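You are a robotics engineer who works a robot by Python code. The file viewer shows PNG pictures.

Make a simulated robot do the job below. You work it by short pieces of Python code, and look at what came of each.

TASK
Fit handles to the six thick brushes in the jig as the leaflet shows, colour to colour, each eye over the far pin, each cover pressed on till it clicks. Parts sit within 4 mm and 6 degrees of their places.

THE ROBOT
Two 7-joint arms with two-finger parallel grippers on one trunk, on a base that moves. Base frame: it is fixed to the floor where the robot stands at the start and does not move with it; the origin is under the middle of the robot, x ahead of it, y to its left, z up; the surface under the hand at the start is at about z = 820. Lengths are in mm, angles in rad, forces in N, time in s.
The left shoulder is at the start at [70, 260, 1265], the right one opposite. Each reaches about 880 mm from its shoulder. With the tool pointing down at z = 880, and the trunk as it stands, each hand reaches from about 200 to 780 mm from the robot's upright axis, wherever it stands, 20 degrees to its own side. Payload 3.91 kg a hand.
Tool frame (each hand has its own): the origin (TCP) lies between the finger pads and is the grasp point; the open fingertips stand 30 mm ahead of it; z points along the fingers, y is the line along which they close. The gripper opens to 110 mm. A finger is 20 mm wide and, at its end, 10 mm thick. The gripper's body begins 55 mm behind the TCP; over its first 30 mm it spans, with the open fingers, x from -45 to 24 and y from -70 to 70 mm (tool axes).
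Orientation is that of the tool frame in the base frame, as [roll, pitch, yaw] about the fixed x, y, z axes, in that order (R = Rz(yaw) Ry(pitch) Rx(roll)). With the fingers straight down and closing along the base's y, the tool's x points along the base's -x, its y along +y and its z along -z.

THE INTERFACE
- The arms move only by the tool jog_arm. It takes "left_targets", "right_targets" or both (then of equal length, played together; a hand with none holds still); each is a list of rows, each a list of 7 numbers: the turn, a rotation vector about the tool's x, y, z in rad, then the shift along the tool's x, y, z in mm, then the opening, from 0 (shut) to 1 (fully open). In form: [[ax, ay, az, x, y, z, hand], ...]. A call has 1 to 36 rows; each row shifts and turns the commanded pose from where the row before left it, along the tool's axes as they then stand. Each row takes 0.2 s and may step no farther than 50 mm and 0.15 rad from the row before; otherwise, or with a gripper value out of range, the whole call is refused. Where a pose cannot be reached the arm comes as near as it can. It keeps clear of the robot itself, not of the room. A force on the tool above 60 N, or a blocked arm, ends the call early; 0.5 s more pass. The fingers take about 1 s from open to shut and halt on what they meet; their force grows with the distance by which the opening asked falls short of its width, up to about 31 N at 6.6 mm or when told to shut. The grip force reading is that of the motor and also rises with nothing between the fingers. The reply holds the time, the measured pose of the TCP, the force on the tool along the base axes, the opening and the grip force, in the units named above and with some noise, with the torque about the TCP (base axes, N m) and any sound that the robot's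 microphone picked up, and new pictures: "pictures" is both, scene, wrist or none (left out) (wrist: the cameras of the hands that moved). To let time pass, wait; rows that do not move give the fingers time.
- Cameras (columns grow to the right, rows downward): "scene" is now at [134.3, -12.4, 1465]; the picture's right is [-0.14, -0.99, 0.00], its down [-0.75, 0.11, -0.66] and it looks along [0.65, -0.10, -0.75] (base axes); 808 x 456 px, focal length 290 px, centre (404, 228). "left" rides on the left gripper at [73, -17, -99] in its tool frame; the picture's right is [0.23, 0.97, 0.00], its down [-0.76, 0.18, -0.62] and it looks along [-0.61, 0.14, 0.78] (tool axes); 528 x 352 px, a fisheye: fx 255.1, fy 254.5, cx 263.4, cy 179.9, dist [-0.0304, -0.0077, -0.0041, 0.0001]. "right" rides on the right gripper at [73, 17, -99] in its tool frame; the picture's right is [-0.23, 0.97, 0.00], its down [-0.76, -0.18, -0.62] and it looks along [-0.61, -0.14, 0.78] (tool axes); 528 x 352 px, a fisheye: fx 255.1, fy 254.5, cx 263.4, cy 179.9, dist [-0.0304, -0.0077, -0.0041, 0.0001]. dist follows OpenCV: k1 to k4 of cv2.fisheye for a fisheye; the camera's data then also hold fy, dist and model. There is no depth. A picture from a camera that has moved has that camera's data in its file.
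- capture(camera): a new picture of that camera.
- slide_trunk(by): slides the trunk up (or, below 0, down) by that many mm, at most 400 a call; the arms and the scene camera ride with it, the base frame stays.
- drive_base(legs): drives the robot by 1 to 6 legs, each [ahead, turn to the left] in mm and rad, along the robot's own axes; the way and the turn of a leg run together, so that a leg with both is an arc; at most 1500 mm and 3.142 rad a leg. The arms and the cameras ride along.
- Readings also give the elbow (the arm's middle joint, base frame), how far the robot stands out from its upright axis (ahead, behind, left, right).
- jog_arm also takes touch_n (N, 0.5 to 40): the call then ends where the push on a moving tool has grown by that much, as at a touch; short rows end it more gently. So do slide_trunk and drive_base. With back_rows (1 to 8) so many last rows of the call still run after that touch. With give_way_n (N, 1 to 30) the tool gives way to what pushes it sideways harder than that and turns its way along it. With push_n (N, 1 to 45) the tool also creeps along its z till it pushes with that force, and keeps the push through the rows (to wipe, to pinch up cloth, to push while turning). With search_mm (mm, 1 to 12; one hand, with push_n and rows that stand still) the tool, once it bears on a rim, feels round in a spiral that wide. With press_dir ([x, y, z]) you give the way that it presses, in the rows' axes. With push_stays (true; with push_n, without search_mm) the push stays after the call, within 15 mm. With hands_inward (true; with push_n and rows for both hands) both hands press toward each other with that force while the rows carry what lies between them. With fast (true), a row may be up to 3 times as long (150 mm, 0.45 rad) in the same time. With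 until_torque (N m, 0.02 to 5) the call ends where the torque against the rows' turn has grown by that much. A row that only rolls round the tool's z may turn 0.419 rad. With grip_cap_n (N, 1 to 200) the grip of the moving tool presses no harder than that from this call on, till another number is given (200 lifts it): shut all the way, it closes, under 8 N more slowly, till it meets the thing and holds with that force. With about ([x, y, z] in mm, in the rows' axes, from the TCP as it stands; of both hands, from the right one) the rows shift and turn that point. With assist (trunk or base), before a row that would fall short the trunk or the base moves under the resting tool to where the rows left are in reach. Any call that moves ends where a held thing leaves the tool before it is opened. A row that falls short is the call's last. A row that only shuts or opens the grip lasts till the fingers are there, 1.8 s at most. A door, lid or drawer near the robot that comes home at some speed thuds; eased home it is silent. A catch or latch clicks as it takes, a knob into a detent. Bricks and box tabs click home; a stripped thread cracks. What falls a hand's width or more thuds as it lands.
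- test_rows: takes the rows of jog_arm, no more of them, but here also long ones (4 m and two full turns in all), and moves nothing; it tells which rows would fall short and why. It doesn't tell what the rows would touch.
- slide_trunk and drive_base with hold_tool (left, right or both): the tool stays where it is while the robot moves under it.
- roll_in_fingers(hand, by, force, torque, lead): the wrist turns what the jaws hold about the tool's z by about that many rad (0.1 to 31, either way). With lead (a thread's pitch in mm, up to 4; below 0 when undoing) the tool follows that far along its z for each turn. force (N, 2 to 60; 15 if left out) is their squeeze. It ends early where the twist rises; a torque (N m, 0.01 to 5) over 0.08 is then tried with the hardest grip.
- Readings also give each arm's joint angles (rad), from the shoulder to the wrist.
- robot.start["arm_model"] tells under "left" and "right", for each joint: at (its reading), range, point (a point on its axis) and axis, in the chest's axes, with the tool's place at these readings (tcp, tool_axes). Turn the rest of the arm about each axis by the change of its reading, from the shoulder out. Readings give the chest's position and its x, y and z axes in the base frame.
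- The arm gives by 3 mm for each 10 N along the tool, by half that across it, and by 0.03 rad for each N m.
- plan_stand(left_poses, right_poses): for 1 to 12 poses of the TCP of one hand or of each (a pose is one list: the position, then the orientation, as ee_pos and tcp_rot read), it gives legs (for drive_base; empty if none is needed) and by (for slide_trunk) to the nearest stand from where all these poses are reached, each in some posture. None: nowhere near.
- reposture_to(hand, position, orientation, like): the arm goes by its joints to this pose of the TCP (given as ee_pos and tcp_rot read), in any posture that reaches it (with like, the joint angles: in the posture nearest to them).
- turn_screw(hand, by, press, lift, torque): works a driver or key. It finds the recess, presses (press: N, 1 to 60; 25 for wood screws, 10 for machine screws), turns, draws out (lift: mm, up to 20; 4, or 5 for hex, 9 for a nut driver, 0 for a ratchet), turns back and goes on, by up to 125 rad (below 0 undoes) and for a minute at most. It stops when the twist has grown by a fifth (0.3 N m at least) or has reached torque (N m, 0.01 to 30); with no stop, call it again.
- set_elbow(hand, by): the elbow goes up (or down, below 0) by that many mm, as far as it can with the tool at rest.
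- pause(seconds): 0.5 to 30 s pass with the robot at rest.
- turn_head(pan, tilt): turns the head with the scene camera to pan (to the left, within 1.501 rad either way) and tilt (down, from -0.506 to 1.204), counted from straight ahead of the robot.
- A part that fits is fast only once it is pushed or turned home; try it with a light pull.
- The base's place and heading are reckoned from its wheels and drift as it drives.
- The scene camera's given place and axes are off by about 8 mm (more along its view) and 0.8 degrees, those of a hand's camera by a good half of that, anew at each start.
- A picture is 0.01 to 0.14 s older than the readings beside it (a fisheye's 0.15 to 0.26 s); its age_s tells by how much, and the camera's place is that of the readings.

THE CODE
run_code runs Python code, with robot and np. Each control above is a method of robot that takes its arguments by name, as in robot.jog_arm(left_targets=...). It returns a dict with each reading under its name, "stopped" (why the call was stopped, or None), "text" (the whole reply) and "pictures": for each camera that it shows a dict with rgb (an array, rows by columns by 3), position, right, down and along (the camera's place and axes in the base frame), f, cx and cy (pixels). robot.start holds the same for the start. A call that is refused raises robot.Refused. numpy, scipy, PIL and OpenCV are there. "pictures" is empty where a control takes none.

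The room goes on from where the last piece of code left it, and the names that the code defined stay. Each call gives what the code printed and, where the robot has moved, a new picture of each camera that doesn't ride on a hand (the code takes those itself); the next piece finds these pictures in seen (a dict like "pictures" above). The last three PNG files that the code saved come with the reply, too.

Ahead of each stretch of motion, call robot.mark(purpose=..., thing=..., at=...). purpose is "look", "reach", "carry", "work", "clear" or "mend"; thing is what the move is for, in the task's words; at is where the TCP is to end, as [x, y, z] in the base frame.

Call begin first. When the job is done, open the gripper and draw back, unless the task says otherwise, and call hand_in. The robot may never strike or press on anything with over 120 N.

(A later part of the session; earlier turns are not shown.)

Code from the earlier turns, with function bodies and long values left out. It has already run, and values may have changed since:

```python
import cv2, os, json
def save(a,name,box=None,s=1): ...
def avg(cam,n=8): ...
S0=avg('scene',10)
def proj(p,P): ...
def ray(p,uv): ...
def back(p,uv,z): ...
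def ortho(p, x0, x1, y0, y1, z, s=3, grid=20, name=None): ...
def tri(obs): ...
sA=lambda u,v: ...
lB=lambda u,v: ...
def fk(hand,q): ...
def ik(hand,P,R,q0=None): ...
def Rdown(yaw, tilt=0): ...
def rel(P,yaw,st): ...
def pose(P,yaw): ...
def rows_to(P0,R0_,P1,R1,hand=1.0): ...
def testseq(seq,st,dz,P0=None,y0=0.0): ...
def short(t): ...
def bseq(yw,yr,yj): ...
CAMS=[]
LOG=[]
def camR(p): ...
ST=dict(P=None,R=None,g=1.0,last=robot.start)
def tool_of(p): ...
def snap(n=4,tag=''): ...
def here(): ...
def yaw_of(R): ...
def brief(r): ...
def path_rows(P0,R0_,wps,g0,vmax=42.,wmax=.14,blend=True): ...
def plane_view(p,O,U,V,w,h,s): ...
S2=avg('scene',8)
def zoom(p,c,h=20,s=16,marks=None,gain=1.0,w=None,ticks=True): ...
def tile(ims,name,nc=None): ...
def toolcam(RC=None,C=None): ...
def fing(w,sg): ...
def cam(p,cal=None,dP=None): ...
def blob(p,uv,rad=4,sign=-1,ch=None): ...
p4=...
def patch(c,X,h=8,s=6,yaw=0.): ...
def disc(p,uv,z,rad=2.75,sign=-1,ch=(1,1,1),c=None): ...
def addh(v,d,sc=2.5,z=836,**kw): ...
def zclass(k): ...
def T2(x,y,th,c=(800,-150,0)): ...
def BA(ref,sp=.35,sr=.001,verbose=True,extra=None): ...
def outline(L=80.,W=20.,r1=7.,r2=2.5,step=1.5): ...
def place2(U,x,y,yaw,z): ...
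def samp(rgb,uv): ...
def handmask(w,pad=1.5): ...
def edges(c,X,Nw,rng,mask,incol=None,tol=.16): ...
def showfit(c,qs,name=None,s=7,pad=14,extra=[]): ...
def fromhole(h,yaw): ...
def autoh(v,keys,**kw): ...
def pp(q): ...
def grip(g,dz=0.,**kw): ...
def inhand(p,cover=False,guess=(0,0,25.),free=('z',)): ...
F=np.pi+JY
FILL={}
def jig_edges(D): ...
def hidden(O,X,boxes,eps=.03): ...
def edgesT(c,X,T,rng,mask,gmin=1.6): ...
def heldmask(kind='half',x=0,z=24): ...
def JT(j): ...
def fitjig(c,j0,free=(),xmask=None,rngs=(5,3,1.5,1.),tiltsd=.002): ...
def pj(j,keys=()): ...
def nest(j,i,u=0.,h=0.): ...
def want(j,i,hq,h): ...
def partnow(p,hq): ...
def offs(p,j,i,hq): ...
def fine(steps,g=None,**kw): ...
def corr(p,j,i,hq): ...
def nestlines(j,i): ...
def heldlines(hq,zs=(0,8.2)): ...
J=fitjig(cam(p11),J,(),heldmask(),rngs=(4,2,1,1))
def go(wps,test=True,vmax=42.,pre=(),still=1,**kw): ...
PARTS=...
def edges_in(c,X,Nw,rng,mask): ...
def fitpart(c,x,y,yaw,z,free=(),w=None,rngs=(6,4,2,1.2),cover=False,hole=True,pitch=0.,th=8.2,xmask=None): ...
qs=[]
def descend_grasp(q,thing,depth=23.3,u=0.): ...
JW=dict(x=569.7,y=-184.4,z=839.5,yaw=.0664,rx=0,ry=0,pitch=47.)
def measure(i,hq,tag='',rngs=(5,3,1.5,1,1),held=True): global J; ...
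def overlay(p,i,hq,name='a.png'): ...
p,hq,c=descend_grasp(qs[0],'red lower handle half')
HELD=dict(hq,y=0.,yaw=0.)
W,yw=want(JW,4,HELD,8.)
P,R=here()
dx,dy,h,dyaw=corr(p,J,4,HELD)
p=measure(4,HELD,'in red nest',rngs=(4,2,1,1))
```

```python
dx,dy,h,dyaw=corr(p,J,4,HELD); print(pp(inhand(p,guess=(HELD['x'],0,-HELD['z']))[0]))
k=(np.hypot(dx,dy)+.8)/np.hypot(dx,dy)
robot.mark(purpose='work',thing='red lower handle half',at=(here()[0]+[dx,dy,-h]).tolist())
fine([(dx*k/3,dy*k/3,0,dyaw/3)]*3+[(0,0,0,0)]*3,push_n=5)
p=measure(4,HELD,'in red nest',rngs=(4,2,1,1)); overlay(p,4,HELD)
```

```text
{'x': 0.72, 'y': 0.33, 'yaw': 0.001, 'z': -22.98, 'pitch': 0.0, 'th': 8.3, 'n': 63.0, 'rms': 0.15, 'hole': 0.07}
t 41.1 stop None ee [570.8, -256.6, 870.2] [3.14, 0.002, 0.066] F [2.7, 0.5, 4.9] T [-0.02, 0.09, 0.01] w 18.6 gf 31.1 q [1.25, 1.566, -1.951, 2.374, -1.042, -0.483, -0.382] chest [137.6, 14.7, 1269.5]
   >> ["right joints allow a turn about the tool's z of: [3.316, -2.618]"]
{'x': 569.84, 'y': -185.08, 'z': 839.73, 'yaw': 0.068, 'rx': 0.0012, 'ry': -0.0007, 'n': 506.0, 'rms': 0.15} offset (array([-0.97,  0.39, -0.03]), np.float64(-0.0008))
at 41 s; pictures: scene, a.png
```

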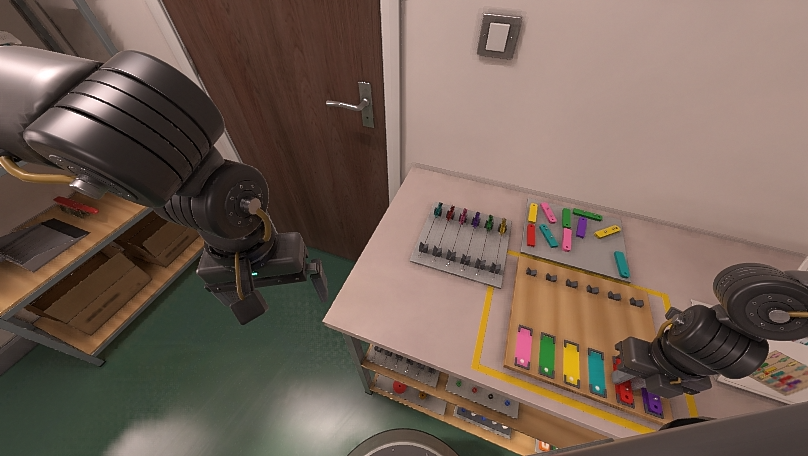

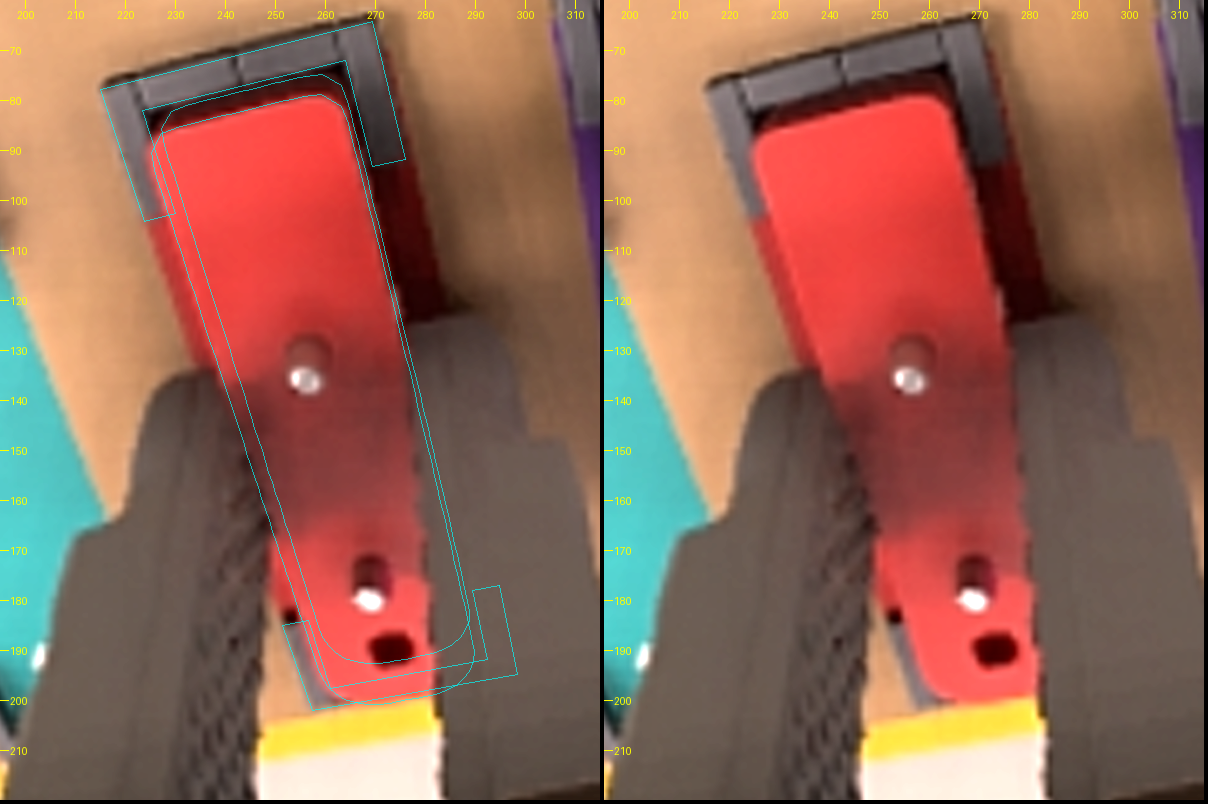

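```python
FILL[4]=8.2
def release(thing,g=.29):
    robot.mark(purpose='clear',thing=thing,at=(here()[0]+[0,0,25]).tolist()); 
    r=robot.jog_arm(right_targets=[[0,0,0,0,0,0,float(g)]]); ST['g']=g; brief(r)
def tohover(key,thing,psi,g=.29,zh=880.,via=None):
    P,R=here(); x,y,yw=PARTS[key]; T=np.array([x,y,zh]); d=(T-P)*[1,1,0]; d/=np.linalg.norm(d); y0=ST['yaw']
    robot.mark(purpose='reach',thing=thing,at=T.tolist())
    a=P+d*35; a[2]=max(912,P[2]+30); b=T-d*25; b[2]=zh+27
    r=go([(P+[0,0,22],y0,ST['g']),(a,y0+(psi-y0)*.05,g)]+(via or [])+[(b,psi-(psi-y0)*.04,g),(T+[0,0,12],psi,g),(T,psi,g)])
    if r is None: return None,None
    return look(key)
def look(key):
    x,y,yw=PARTS[key]; p=snap(6,'hover '+key); c=cam(p)
    q=fitpart(c,x,y,yw,837.3,free=('z',),rngs=(8,6,4,2,1.2)); print(key,pp(q))
    tile([cv2.resize(p['rgb'],None,fx=1.8,fy=1.8,interpolation=cv2.INTER_CUBIC),showfit(c,[q],None,4)],'a.png',2); return p,q
release('red lower handle half')
p,q=tohover('tealB','teal lower handle half',PARTS['tealB'][2]+np.pi)
```

```text
t 42.0 stop None ee [570.8, -257.0, 870.0] [3.14, 0.001, 0.066] F [0.0, -0.3, -0.4] T [0.03, -0.02, -0.01] w 32.0 gf 0.0 q [1.25, 1.566, -1.951, 2.374, -1.042, -0.485, -0.38] chest [137.5, 14.2, 1269.3]
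   >> ["right joints allow a turn about the tool's z of: [3.316, -2.618]"]
t 46.9 stop None ee [903.7, -84.1, 878.9] [-3.142, -0.003, -2.571] F [-0.2, 0.5, -0.1] T [0.04, -0.01, 0.03] w 32.0 gf 0.1 q [1.426, 0.757, -1.822, 0.922, -1.23, 0.122, 1.782] chest [138.8, 15.0, 1269.3]
   >> ["right joints allow a turn about the tool's z of: [1.396, -5.061]"]
   cam-derived [905.6 -85.5 877.3] 0.5684 zaxis [-0.0021 -0.0039 -1.    ] rows 22
tealB {'x': 940.99, 'y': -69.8, 'yaw': -2.5885, 'z': 716.08, 'pitch': 0.0, 'th': 8.2, 'n': 63.0, 'rms': 0.33, 'hole': 4.03}
at 47 s; pictures: scene, a.png
```

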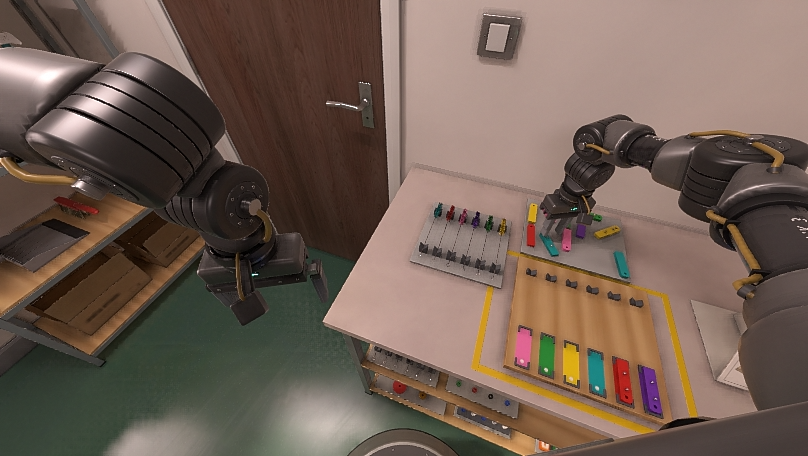

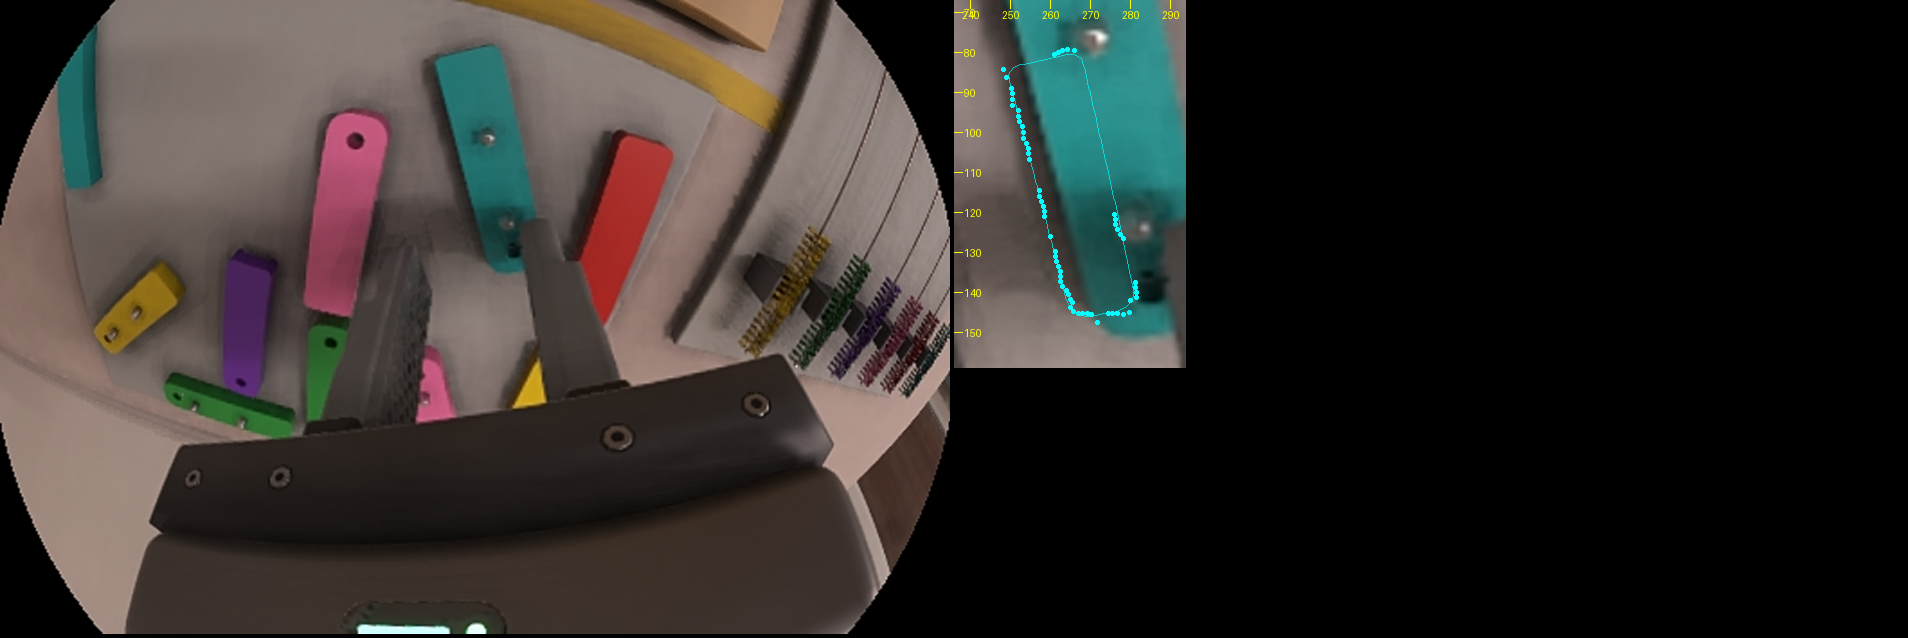

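```python
c=cam(p); ortho(c,810,1080,-290,40,837.3,4,20,'a.png'); print(tool_of(p),p['age_s'])
pn=snap(2); print(tool_of(pn)[0],np.abs(pn['rgb'].astype(int)-p['rgb']).mean())
S=avg('scene',4); save(S['rgb'],'b.png',(500,170,650,290),8)
```

```text
(array([905.56608453, -85.52250629, 877.25546497]), array([[-0.84275901, -0.53828702, -0.00208285],
       [-0.53827711,  0.84275871, -0.00393775],
       [ 0.00387498, -0.00219742, -0.99999008]])) 0.185
[905.56608453 -85.52250629 877.25546497] 1.0490254103535352
at 47 s; pictures: a.png, b.png
```

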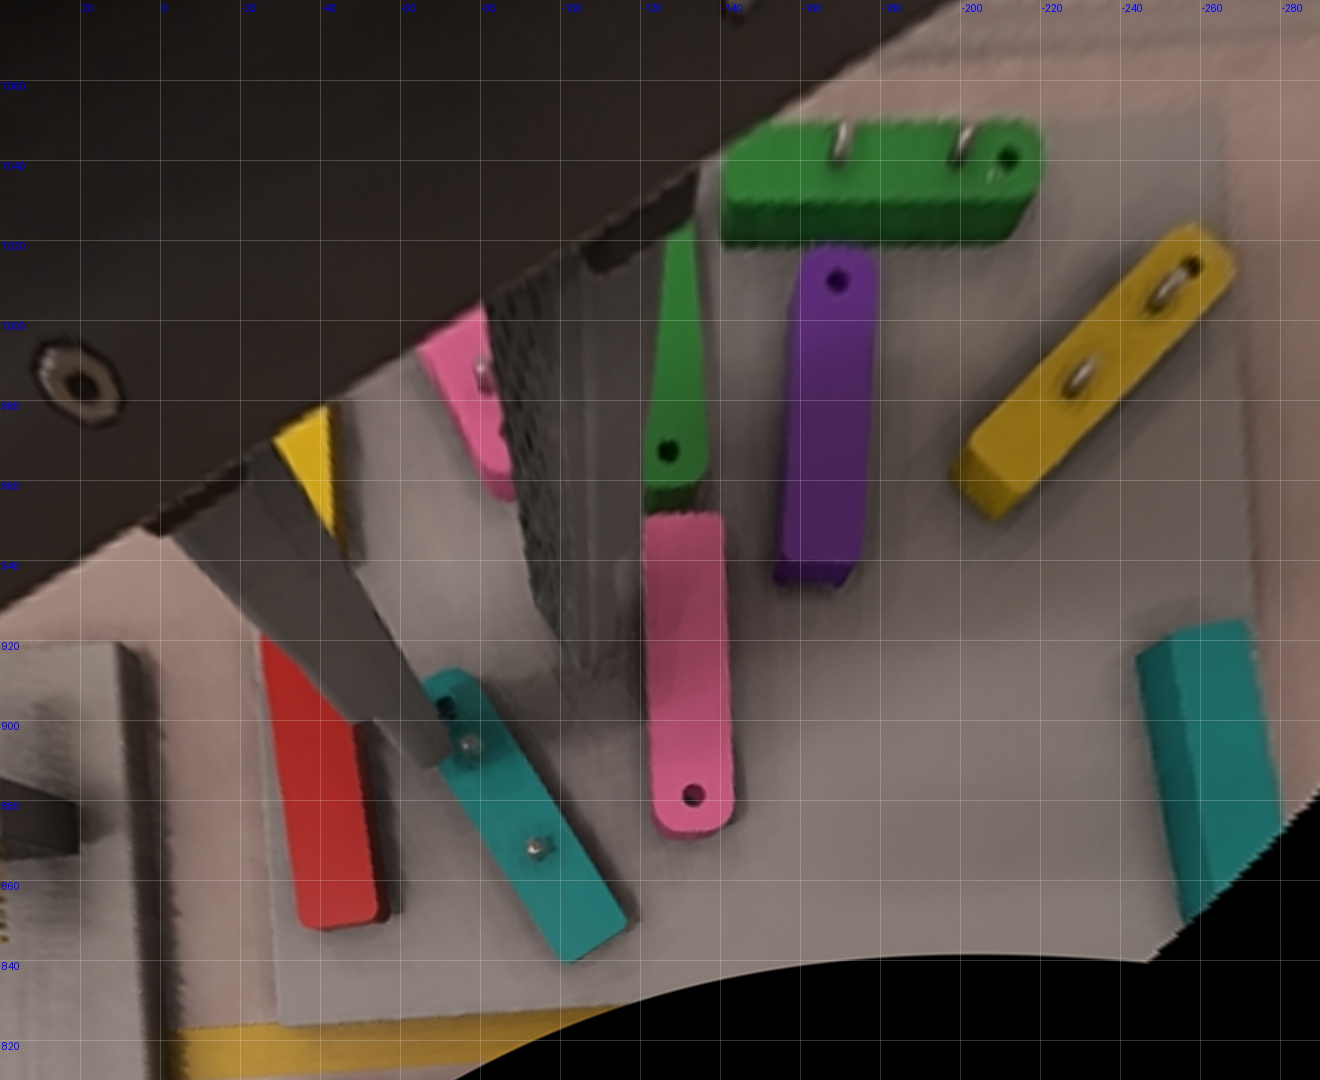

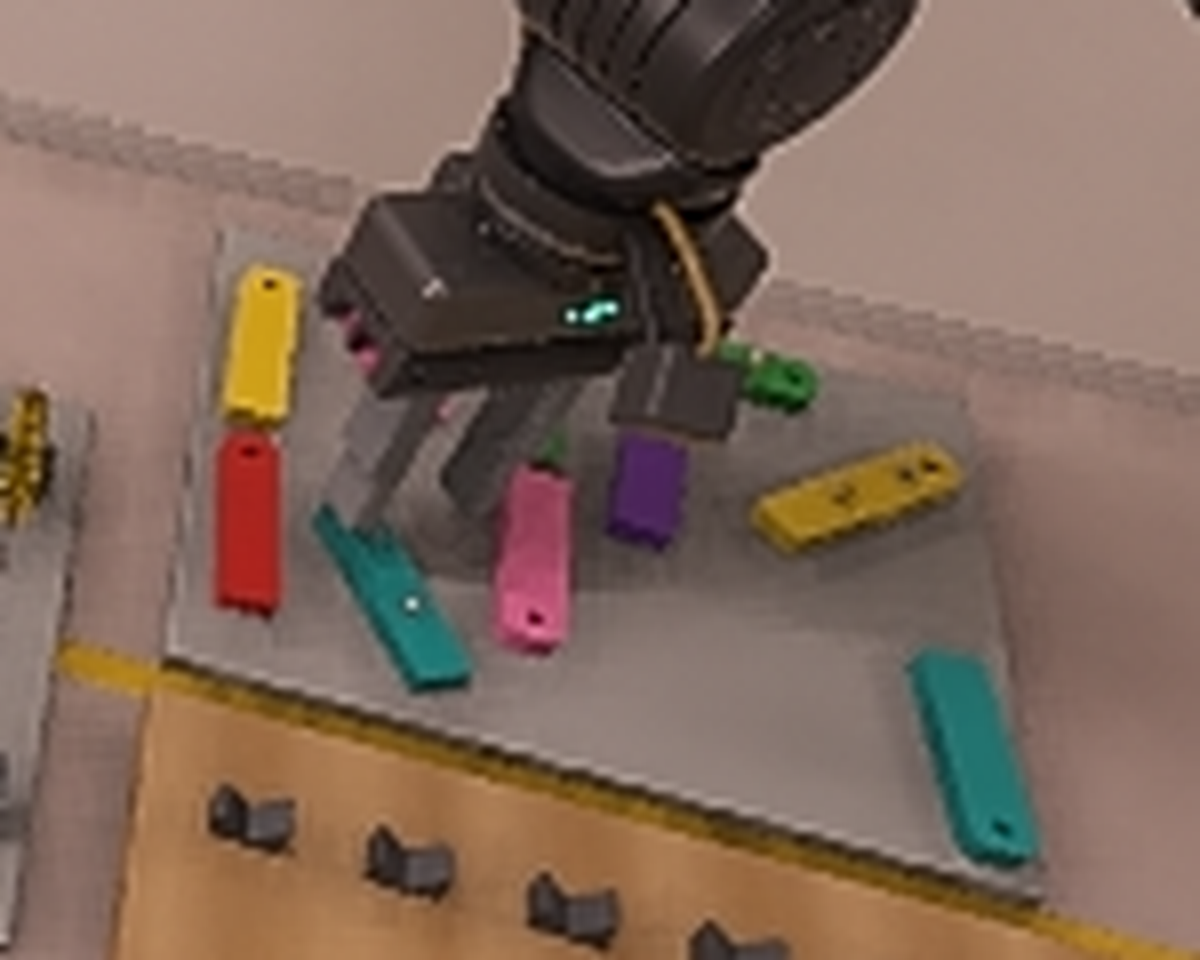

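```python
PARTS['tealB']=fromhole((903,-71),-2.575)
p,q=look('tealB'); c=cam(p)
for k,s in dict(greenB=fromhole((1040.5,-212),1.57),yellowB=fromhole((1013,-258),2.36),purpleC=PARTS['purpleC'],pinkC=PARTS['pinkC'],redC=fromhole((919.4,-33),-3.0)).items():
    qq=fitpart(c,*s,837.3); print(k,pp(qq)); PARTS[k]=(qq['x'],qq['y'],qq['yaw'])
```

```text
tealB {'x': 877.68, 'y': -87.88, 'yaw': -2.5756, 'z': 834.92, 'pitch': 0.0, 'th': 8.2, 'n': 107.0, 'rms': 0.29, 'hole': 0.41}
greenB {'x': 1039.73, 'y': -180.87, 'yaw': 1.5817, 'z': 837.3, 'pitch': 0.0, 'th': 8.2, 'n': 96.0, 'rms': 0.16, 'hole': 0.2}
yellowB {'x': 991.03, 'y': -236.1, 'yaw': 2.3651, 'z': 837.3, 'pitch': 0.0, 'th': 8.2, 'n': 123.0, 'rms': 0.1, 'hole': 0.17}
purpleC {'x': 979.35, 'y': -167.76, 'yaw': 3.0855, 'z': 837.3, 'pitch': 0.0, 'th': 8.2, 'n': 123.0, 'rms': 0.29, 'hole': 0.45}
pinkC {'x': 912.12, 'y': -132.26, 'yaw': 0.0373, 'z': 837.3, 'pitch': 0.0, 'th': 8.2, 'n': 111.0, 'rms': 0.24, 'hole': 0.06}
redC {'x': 889.01, 'y': -39.39, 'yaw': -3.0024, 'z': 837.3, 'pitch': 0.0, 'th': 8.2, 'n': 77.0, 'rms': 0.16, 'hole': -1.0}
at 47 s; pictures: a.png
```

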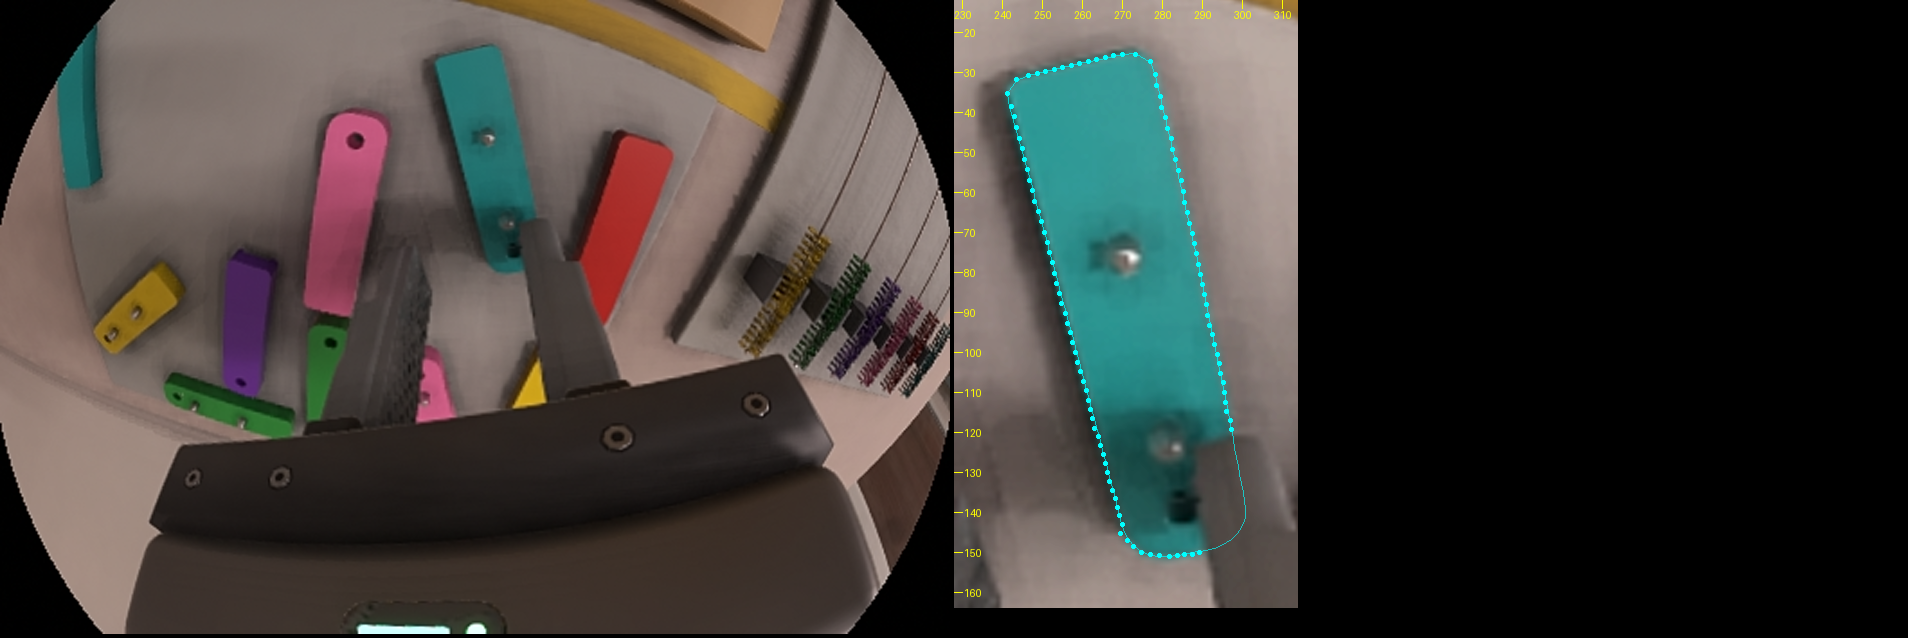

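```python
q=fitpart(c,q['x'],q['y'],q['yaw'],837.,free=('z',),hole=False); print(pp(q))
print([round(fitpart(c,*PARTS[k],837.3,free=('z',))['z'],2) for k in ('pinkC','purpleC')])
q=fitpart(c,q['x'],q['y'],q['yaw'],837.,hole=False); print(pp(q))
def descend_grasp(q,thing,depth=23.3,u=0.):
    P,R=here(); W=np.array([q['x']+u*np.cos(q['yaw']),q['y']+u*np.sin(q['yaw']),q['z']+depth])
    dyaw=(q['yaw']+np.pi-yaw_of(R)+np.pi)%(2*np.pi)-np.pi; d=W-P
    robot.mark(purpose='reach',thing=thing,at=W.tolist()); g=ST['g']
    if np.hypot(*d[:2])>5: st=[(d[0]*.5,d[1]*.5,4,dyaw,g),(d[0]*.5,d[1]*.5,0,0,g),(0,0,(d[2]-4)*.3,0,g),(0,0,(d[2]-4)*.55,0,g),(0,0,(d[2]-4)*.15,0,g)]
    else: st=[(d[0]*.8,d[1]*.8,d[2]*.5,dyaw,g),(d[0]*.2,d[1]*.2,d[2]*.38,0,g),(0,0,d[2]*.12,0,g)]
    fine(st+[(0,0,0,0,0.)])
    p=snap(4,'held '+thing); hq,c=inhand(p,guess=(-u,0,depth)); print('in hand',pp(hq)); return p,hq,c
XB=-.3
def carry(i,thing,h=8.,via=None):
    W,yw=want(JW,i,HELD,h); W[0]+=XB; P,R=here(); y0=ST['yaw']; d=(W-P)*[1,1,0]; d/=np.linalg.norm(d)
    robot.mark(purpose='carry',thing=thing,at=W.tolist())
    return go([(P+[0,0,25],y0,0),(P+d*30+[0,0,44],y0+(yw-y0)*.05,0)]+(via or [])+[(W-d*30+[0,0,26],yw-(yw-y0)*.04,0),(W+[0,0,14],yw,0),(W,yw,0)])
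p,hq,c=descend_grasp(q,'teal lower handle half')
HELD=dict(hq,y=0.,yaw=0.)
assert 17<ST['last']['right_grip_width']<21 and abs(hq['z']+23.3)<2
JW.update(x=569.3,y=-185.5,z=839.8,yaw=.068)
r=carry(3,'teal lower handle half')
if r: p=measure(3,HELD,'over teal nest'); overlay(p,3,HELD)
```

```text
{'x': 877.74, 'y': -87.88, 'yaw': -2.5776, 'z': 835.03, 'pitch': 0.0, 'th': 8.2, 'n': 106.0, 'rms': 0.21, 'hole': -1.0}
[np.float64(836.45), np.float64(836.04)]
{'x': 876.75, 'y': -88.42, 'yaw': -2.5752, 'z': 837.0, 'pitch': 0.0, 'th': 8.2, 'n': 107.0, 'rms': 0.31, 'hole': -1.0}
t 49.0 stop None ee [875.7, -88.6, 861.3] [-3.141, -0.003, -2.579] F [-0.4, 0.2, 0.1] T [0.03, -0.01, 0.02] w 19.0 gf 30.6 q [1.379, 0.831, -1.77, 1.107, -1.21, 0.031, 1.888] chest [138.6, 14.7, 1269.3]
   >> ["right joints allow a turn about the tool's z of: [1.222, -5.236]"]
in hand {'x': -0.34, 'y': -0.06, 'yaw': -0.0, 'z': -24.51, 'pitch': 0.0, 'th': 8.3, 'n': 67.0, 'rms': 0.16, 'hole': 0.13}
t 53.8 stop None ee [569.4, -211.0, 881.0] [3.141, -0.001, 0.077] F [-0.7, -0.4, -0.4] T [-0.04, -0.03, 0.01] w 19.0 gf 30.8 q [1.346, 1.407, -1.997, 2.436, -1.143, -0.504, -0.136] chest [138.8, 14.4, 1270.3]
   >> ["right joints allow a turn about the tool's z of: [3.142, -2.793]"]
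   cam-derived [ 571.8 -211.3  879.9] -3.0681 zaxis [ 0.0021  0.0011 -1.    ] rows 22
{'x': 569.09, 'y': -186.16, 'z': 839.78, 'yaw': 0.0668, 'rx': 0.0018, 'ry': -0.0029, 'n': 398.0, 'rms': 0.17} offset (array([ 0.73, -1.71,  7.42]), np.float64(0.0067))
at 54 s; pictures: scene, a.png
```

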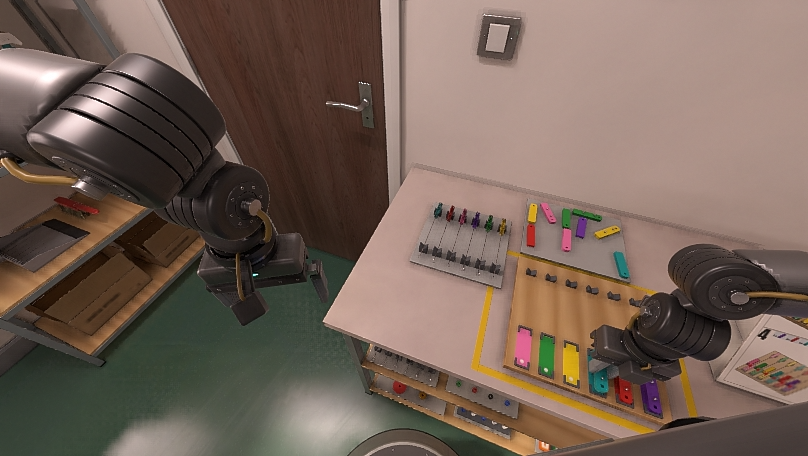

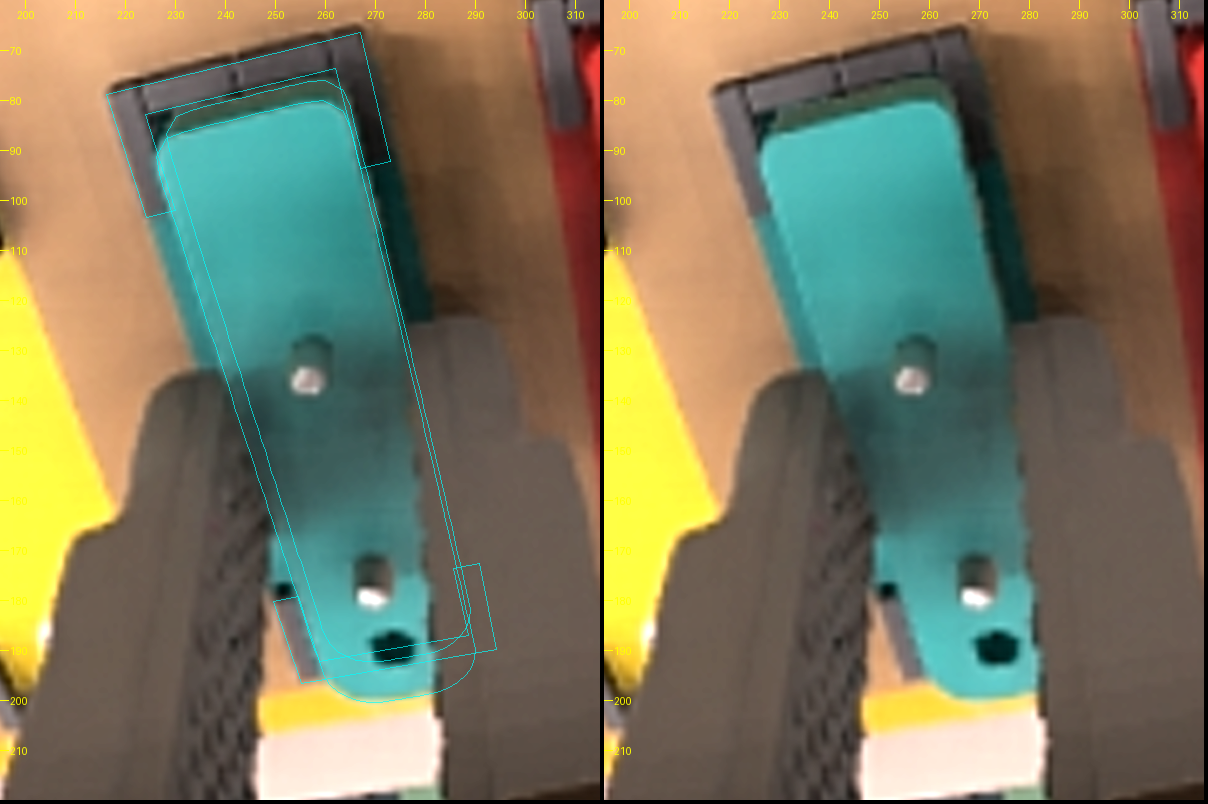

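```python
def corr(p,j,i,hq):
    d,dy=offs(p,j,i,hq); R,t=JT(j); w=-(R@np.array([d[0]-XB,d[1],0])); return w[0],w[1],float(d[2]),-dy
def seat(p,i,thing):
    dx,dy,h,dyaw=corr(p,J,i,HELD)
    robot.mark(purpose='carry',thing=thing,at=(here()[0]+[dx,dy,-h]).tolist())
    d1=max(.3,h-5.8); d2=(h+2.2-d1)/4
    fine([(dx,dy,-d1,dyaw*.8)]+[(0,0,-d2,0)]*4,touch_n=4)
    p=measure(i,HELD,'in nest',rngs=(4,2,1,1))
    for k in range(2):
        dx,dy,h,dyaw=corr(p,J,i,HELD)
        if h<1.3: break
        robot.mark(purpose='work',thing=thing,at=(here()[0]+[dx,dy,-h]).tolist())
        kk=(np.hypot(dx,dy)+.8)/np.hypot(dx,dy)
        fine([(dx*kk/3,dy*kk/3,0,dyaw/3)]*3+[(0,0,0,0)]*3,push_n=5)
        p=measure(i,HELD,'in nest',rngs=(4,2,1,1))
    overlay(p,i,HELD); return p,offs(p,J,i,HELD)[0][2]<1.3
p,ok=seat(p,3,'teal lower handle half'); print(ok)
```

```text
t 55.1 stop stopped in row 4 (right hand): the force on the tool changed by as much as was asked; the commanded pose now lies on the row's line, as far along as the tool got ee [570.0, -208.0, 875.9] [3.14, -0.001, 0.066] F [-0.2, 0.2, 1.1] T [0.02, 0.0, -0.01] w 19.0 gf 30.9 q [1.332, 1.393, -1.998, 2.431, -1.133, -0.517, -0.12] chest [139.1, 14.3, 1270.2]
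   >> ["right joints allow a turn about the tool's z of: [3.142, -2.793]", "stopped in row 4 (right hand): the force on the tool changed by as much as was asked; the commanded pose now lies on the row's line, as far along as the tool got"]
{'x': 569.34, 'y': -186.7, 'z': 839.86, 'yaw': 0.0687, 'rx': 0.0005, 'ry': -0.0022, 'n': 392.0, 'rms': 0.17} offset (array([-0.6 ,  1.19,  4.08]), np.float64(-0.0044))
t 56.9 stop None ee [569.9, -210.8, 873.7] [-3.136, -0.001, 0.07] F [-1.2, 2.8, 1.9] T [0.07, 0.06, -0.11] w 19.0 gf 31.1 q [1.319, 1.401, -1.998, 2.416, -1.108, -0.515, -0.162] chest [138.6, 14.8, 1270.3]
   >> ["right joints allow a turn about the tool's z of: [3.142, -2.793]"]
{'x': 569.36, 'y': -185.8, 'z': 838.06, 'yaw': 0.0679, 'rx': -0.0005, 'ry': -0.0018, 'n': 407.0, 'rms': 0.18} offset (array([ 0.18, -0.39,  1.41]), np.float64(0.0033))
t 58.2 stop None ee [568.7, -208.8, 873.1] [-3.14, 0.001, 0.066] F [-0.8, 1.2, 2.7] T [0.03, 0.01, 0.01] w 19.0 gf 31.2 q [1.316, 1.396, -1.998, 2.417, -1.11, -0.522, -0.148] chest [138.5, 14.5, 1270.3]
   >> ["right joints allow a turn about the tool's z of: [3.142, -2.793]"]
{'x': 569.84, 'y': -185.1, 'z': 838.69, 'yaw': 0.0678, 'rx': -0.0004, 'ry': -0.0017, 'n': 408.0, 'rms': 0.18} offset (array([-0.55, -0.26,  0.01]), np.float64(-0.0035))
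True
at 58 s; pictures: scene, a.png
```

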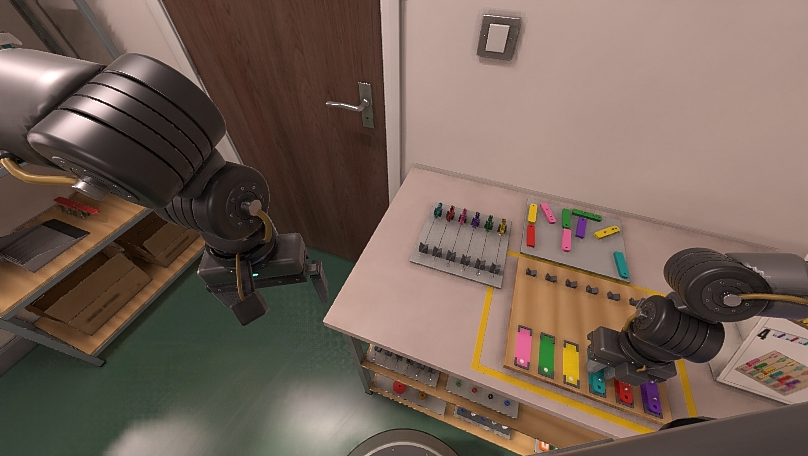

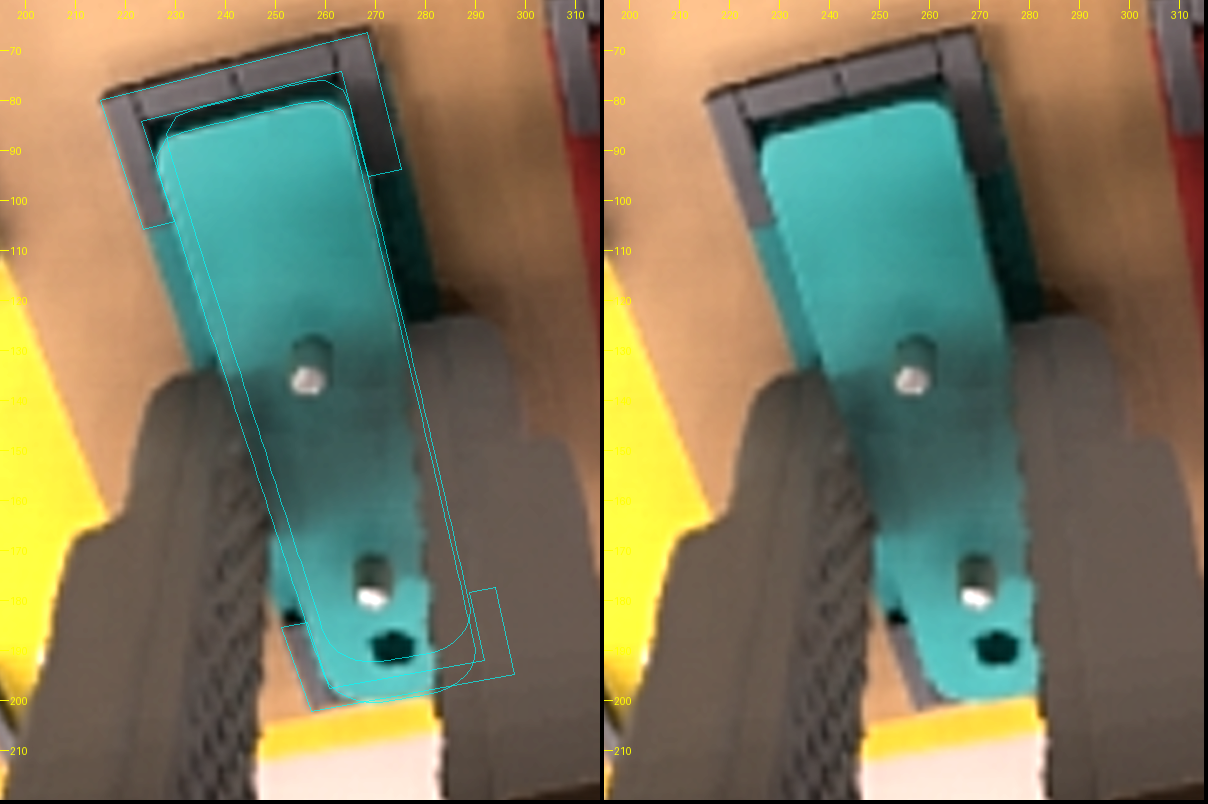

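```python
FILL[3]=8.2
def basepose():
    r=ST['last']; return r['chest position'][0],r['chest position'][1],np.arctan2(r['chest axes'][0][1],r['chest axes'][0][0])
def emul(seq,st,g=.3,start=None):
    """seq: (P,psi,dz) in the world, as if the base stood at st and the trunk dz higher"""
    b=basepose(); P,R=here(); yaw=ST['yaw']; rows=[];idx=[]
    for k,(Pw,yw,dz) in enumerate(seq):
        p,y=rel(Pw,yw,st); cs,sn=np.cos(b[2]),np.sin(b[2]); p=np.array([b[0]+cs*p[0]-sn*p[1],b[1]+sn*p[0]+cs*p[1],p[2]-dz]); y+=b[2]
        n=max(1,int(np.ceil(abs(y-yaw)/2.5))); Ps,ys=P.copy(),yaw
        for i in range(1,n+1):
            p1=Ps+(p-Ps)*i/n; y1=ys+(y-ys)*i/n; rows+=rows_to(P,R,p1,Rdown(y1),g); P,yaw,R=p1,y1,Rdown(y1); idx.append(k)
    t=robot.test_rows(right_targets=[[float(v) for v in r_] for r_ in rows])['text']
    return 'OK' if 'every' in t else short(t)+' idx '+str(idx)
PARTS['pinkB']=(1000.6,-72.7,.472)
def cyc(key,psi,i,dzp,dzn):
    x,y,_=PARTS[key]; N=nest(JW,i)
    return [([800,-150,900],min(max(psi,1.5),3.2),dzp),([x,y,905],psi,dzp),([x,y,860],psi,dzp),([x,y,905],psi,dzp),([800,-150,905],(psi+F)/2,dzn),([N[0]+25,N[1],902],F,dzn),([N[0],N[1],870],F,dzn)]
print(basepose())
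for st in [(163,39,1.0),(163,36,.85),(165,20,.9)]:
    for dzp,dzn in ((0,0),(50,50),(90,90),(-30,110)):
        print(st,dzp,dzn)
        for key,psi,i in (('yellowB',-.777,2),('pinkB',3.614,0),('greenB',4.72,1)): print('    ',key,emul(cyc(key,psi,i,dzp,dzn),st))
```

```text
(138.5, 14.5, np.float64(0.5832044154360481))
(163, 39, 1.0) 0 0
     yellowB  row 6 (row 6: joint 4 at its end ; short by 8.0 mm and 0.07 rad; another posture of the arm reaches the last  idx [0, 1, 2, 3, 4, 5, 6]
     pinkB  row 6, 7 (row 6: joint 4 at its end ; short by 57.0 mm and 0.052 rad; the last pose is in reach with the trun idx [0, 1, 2, 3, 4, 5, 6]
     greenB  row 6, 7 (row 6: joint 4 at its end ; short by 36.0 mm and 0.122 rad; the last pose is in reach with the trun idx [0, 1, 2, 3, 4, 5, 6]
(163, 39, 1.0) 50 50
     yellowB OK
     pinkB OK
     greenB OK
(163, 39, 1.0) 90 90
     yellowB OK
     pinkB OK
     greenB  row 3 (row 3: the arm is stretched; short by 34.0 mm and 0.0 rad; another posture of the arm reaches the last idx [0, 1, 2, 3, 4, 5, 6]
(163, 39, 1.0) -30 110
     yellowB OK
     pinkB OK
     greenB OK
(163, 36, 0.85) 0 0
     yellowB  row 6 (row 6: joint 4 at its end ; short by 24.0 mm and 0.227 rad; the last pose is in reach with the trunk m idx [0, 1, 2, 3, 4, 5, 6]
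     pinkB  row 6, 7 (row 6: joint 4 at its end ; short by 53.0 mm and 0.035 rad; the last pose is in reach with the trun idx [0, 1, 2, 3, 4, 5, 6]
     greenB  row 6, 7 (row 6: joint 4 at its end ; short by 42.0 mm and 0.14 rad; the last pose is in reach with the trunk idx [0, 1, 2, 3, 4, 5, 6]
(163, 36, 0.85) 50 50
     yellowB OK
     pinkB OK
     greenB  row 3, 5, 6, 7 (row 3: joint 3, 4 at its end ; short by 21.0 mm and 0.0 rad; another posture of the arm reach idx [0, 1, 2, 3, 4, 5, 6]
(163, 36, 0.85) 90 90
     yellowB OK
     pinkB OK
     greenB  row 2, 3, 4 (row 2: joint 3 at its end ; short by 6.0 mm and 0.035 rad; another posture of the arm reaches th idx [0, 1, 2, 3, 4, 5, 6]
(163, 36, 0.85) -30 110
     yellowB OK
     pinkB OK
     greenB OK
(165, 20, 0.9) 0 0
     yellowB  row 6, 7 (row 6: joint 4 at its end ; short by 21.0 mm and 0.192 rad; the last pose is in reach with the trun idx [0, 1, 2, 3, 4, 5, 6]
     pinkB  row 6, 7 (row 6: joint 4 at its end ; short by 60.0 mm and 0.052 rad; the last pose is in reach with the trun idx [0, 1, 2, 3, 4, 5, 6]
     greenB  row 6, 7 (row 6: joint 4 at its end ; short by 49.0 mm and 0.175 rad; the last pose is in reach with the trun idx [0, 1, 2, 3, 4, 5, 6]
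(165, 20, 0.9) 50 50
     yellowB OK
     pinkB OK
     greenB OK
(165, 20, 0.9) 90 90
     yellowB OK
     pinkB OK
     greenB  row 3 (row 3: joint 3 at its end ; short by 32.0 mm and 0.0 rad; another posture of the arm reaches the last  idx [0, 1, 2, 3, 4, 5, 6]
(165, 20, 0.9) -30 110
     yellowB OK
     pinkB OK
     greenB OK
at 58 s; pictures: scene
```

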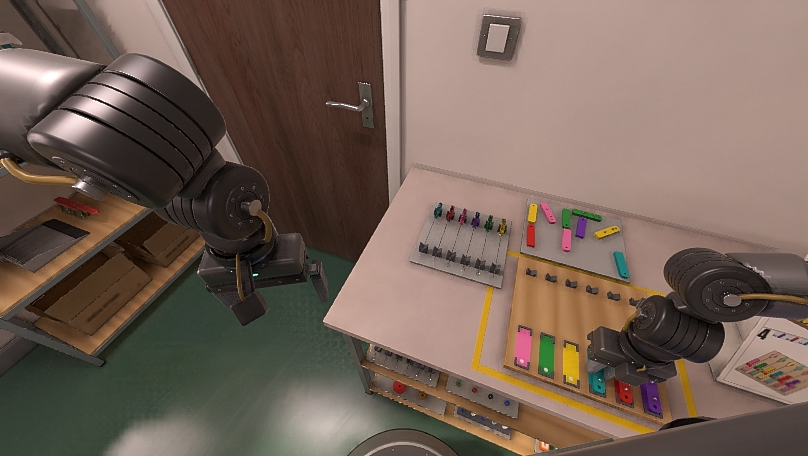

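```python
pt=[p_ for p_ in CAMS if p_['tag']=='hover tealB'][0]
a=ortho(cam(pt),1040,1180,-420,-100,820,4,20,'a.png'); ortho(cam(p4),1040,1180,-100,220,820,4,20,'b.png')
S3=avg('scene',4)
tile([zoom(S0,(262,20),30,6),zoom(S2,(256,30),30,6),zoom(S3,(499,34),30,6),zoom(S3,(412,165),30,6)],'c.png',4)
for r in LOG:
    P=np.array(r['right_ee_pos']); bx,by=r['chest position'][:2]; th=np.arctan2(r['chest axes'][0][1],r['chest axes'][0][0])
    d=P[:2]-[bx,by]; ah=d@[np.cos(th),np.sin(th)]; rt=d@[np.sin(th),-np.cos(th)]
    if r['time'] in (10.4,33.4,35.0,46.9,18.3,37.6): print(r['time'],round(ah),round(rt),r['stands out'],round(r['right_tcp_rot'][2]-th,2))
```

```text
10.4 503 615 [560.0, 284.0, 428.0, 673.0] 2.38
18.3 192 509 [494.0, 284.0, 428.0, 710.0] -0.52
33.4 525 572 [605.0, 284.0, 428.0, 649.0] -0.52
35.0 523 572 [604.0, 284.0, 428.0, 649.0] -0.52
37.6 214 464 [495.0, 284.0, 428.0, 709.0] -0.52
46.9 584 504 [631.0, 284.0, 428.0, 571.0] -3.15
at 58 s; pictures: a.png, b.png, c.png
```

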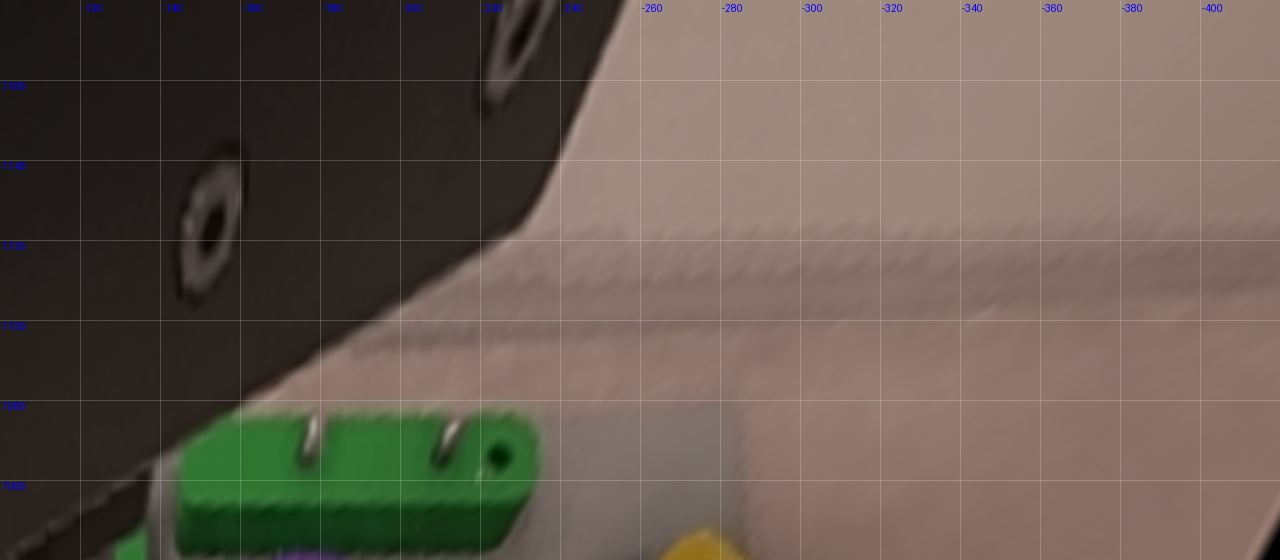

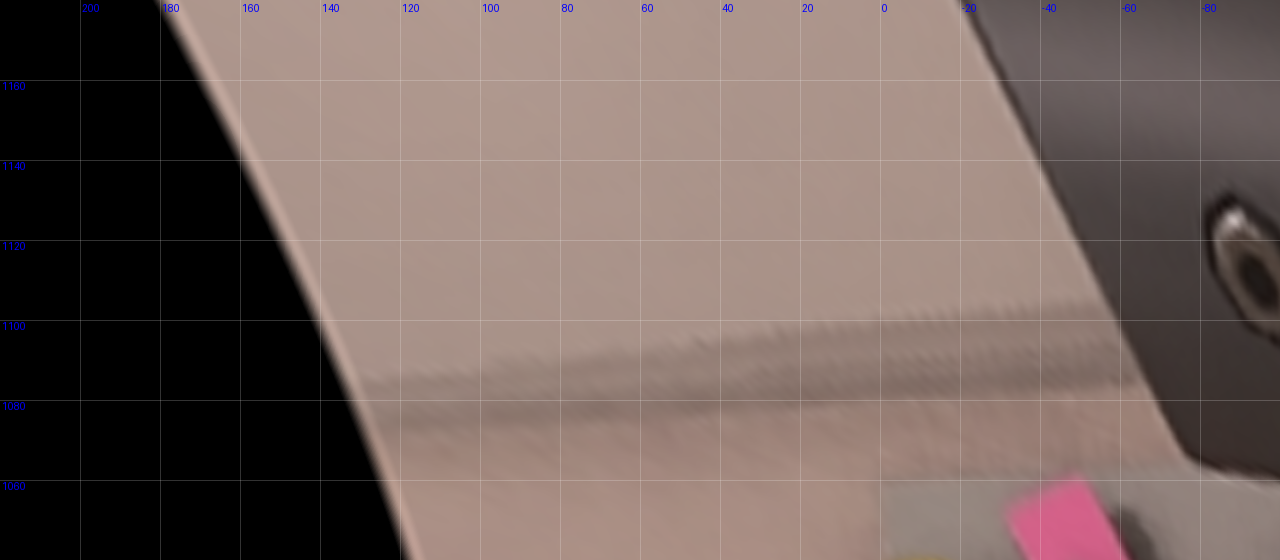

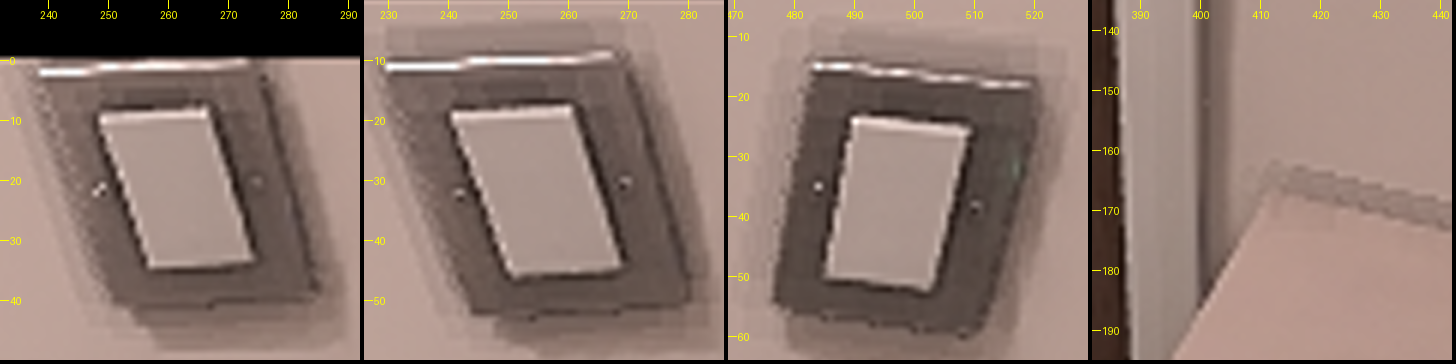

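```python
pts={'rkTL':[(248.6,9),(240.5,19),(489.7,23.3)],'rkTR':[(266.3,8),(260.4,17.5),(509.2,25.4)],'rkBR':[(274,33.3),(268.8,44.4),(502.8,52.2)],'rkBL':[(256.8,34.6),(250.6,46.1),(485.2,50.1)],'plBR':[(285,39.8),(280.3,50),(510.5,60.3)]}
for k,u in pts.items():
    print(k,tri([(S0,np.array(u[0],float)),(S2,np.array(u[1],float)),(S3,np.array(u[2],float))]))
print(S3['position'])
save(S3['rgb'],'a.png',(250,120,450,340),5)
print(back(S3,np.array([[412.,166],[440,173],[520,193],[680,231]]),820))
```

```text
rkTL (array([1015.32338193,  227.14906909, 1289.14899954]), [array([ 0.4, -0.1]), array([-0.2,  1.1]), array([ 0.2, -0.9])])
rkTR (array([1008.32531219,  184.31601802, 1291.52553838]), [array([ 0.7, -0.2]), array([-0.5,  1.3]), array([ 0.3, -1. ])])
rkBR (array([1015.00308765,  185.54290036, 1238.73150347]), [array([ 0.5, -0.2]), array([-0.3,  1.2]), array([ 0.3, -1. ])])
rkBL (array([1008.92845627,  224.94165208, 1239.15960488]), [array([ 0.8, -0.2]), array([-0.5,  1.1]), array([ 0.1, -0.8])])
plBR (array([1024.63314536,  165.61618722, 1222.08497834]), [array([ 0.2, -0.7]), array([0. , 1.8]), array([ 0.3, -1. ])])
[ 257.1   78.2 1470.2]
[[1055.23378149  419.41180266  820.        ]
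 [1060.39166555  312.46777373  820.        ]
 [1073.79232061   34.61739469  820.        ]
 [1104.85648309 -423.4757656   820.        ]]
at 58 s; pictures: a.png
```

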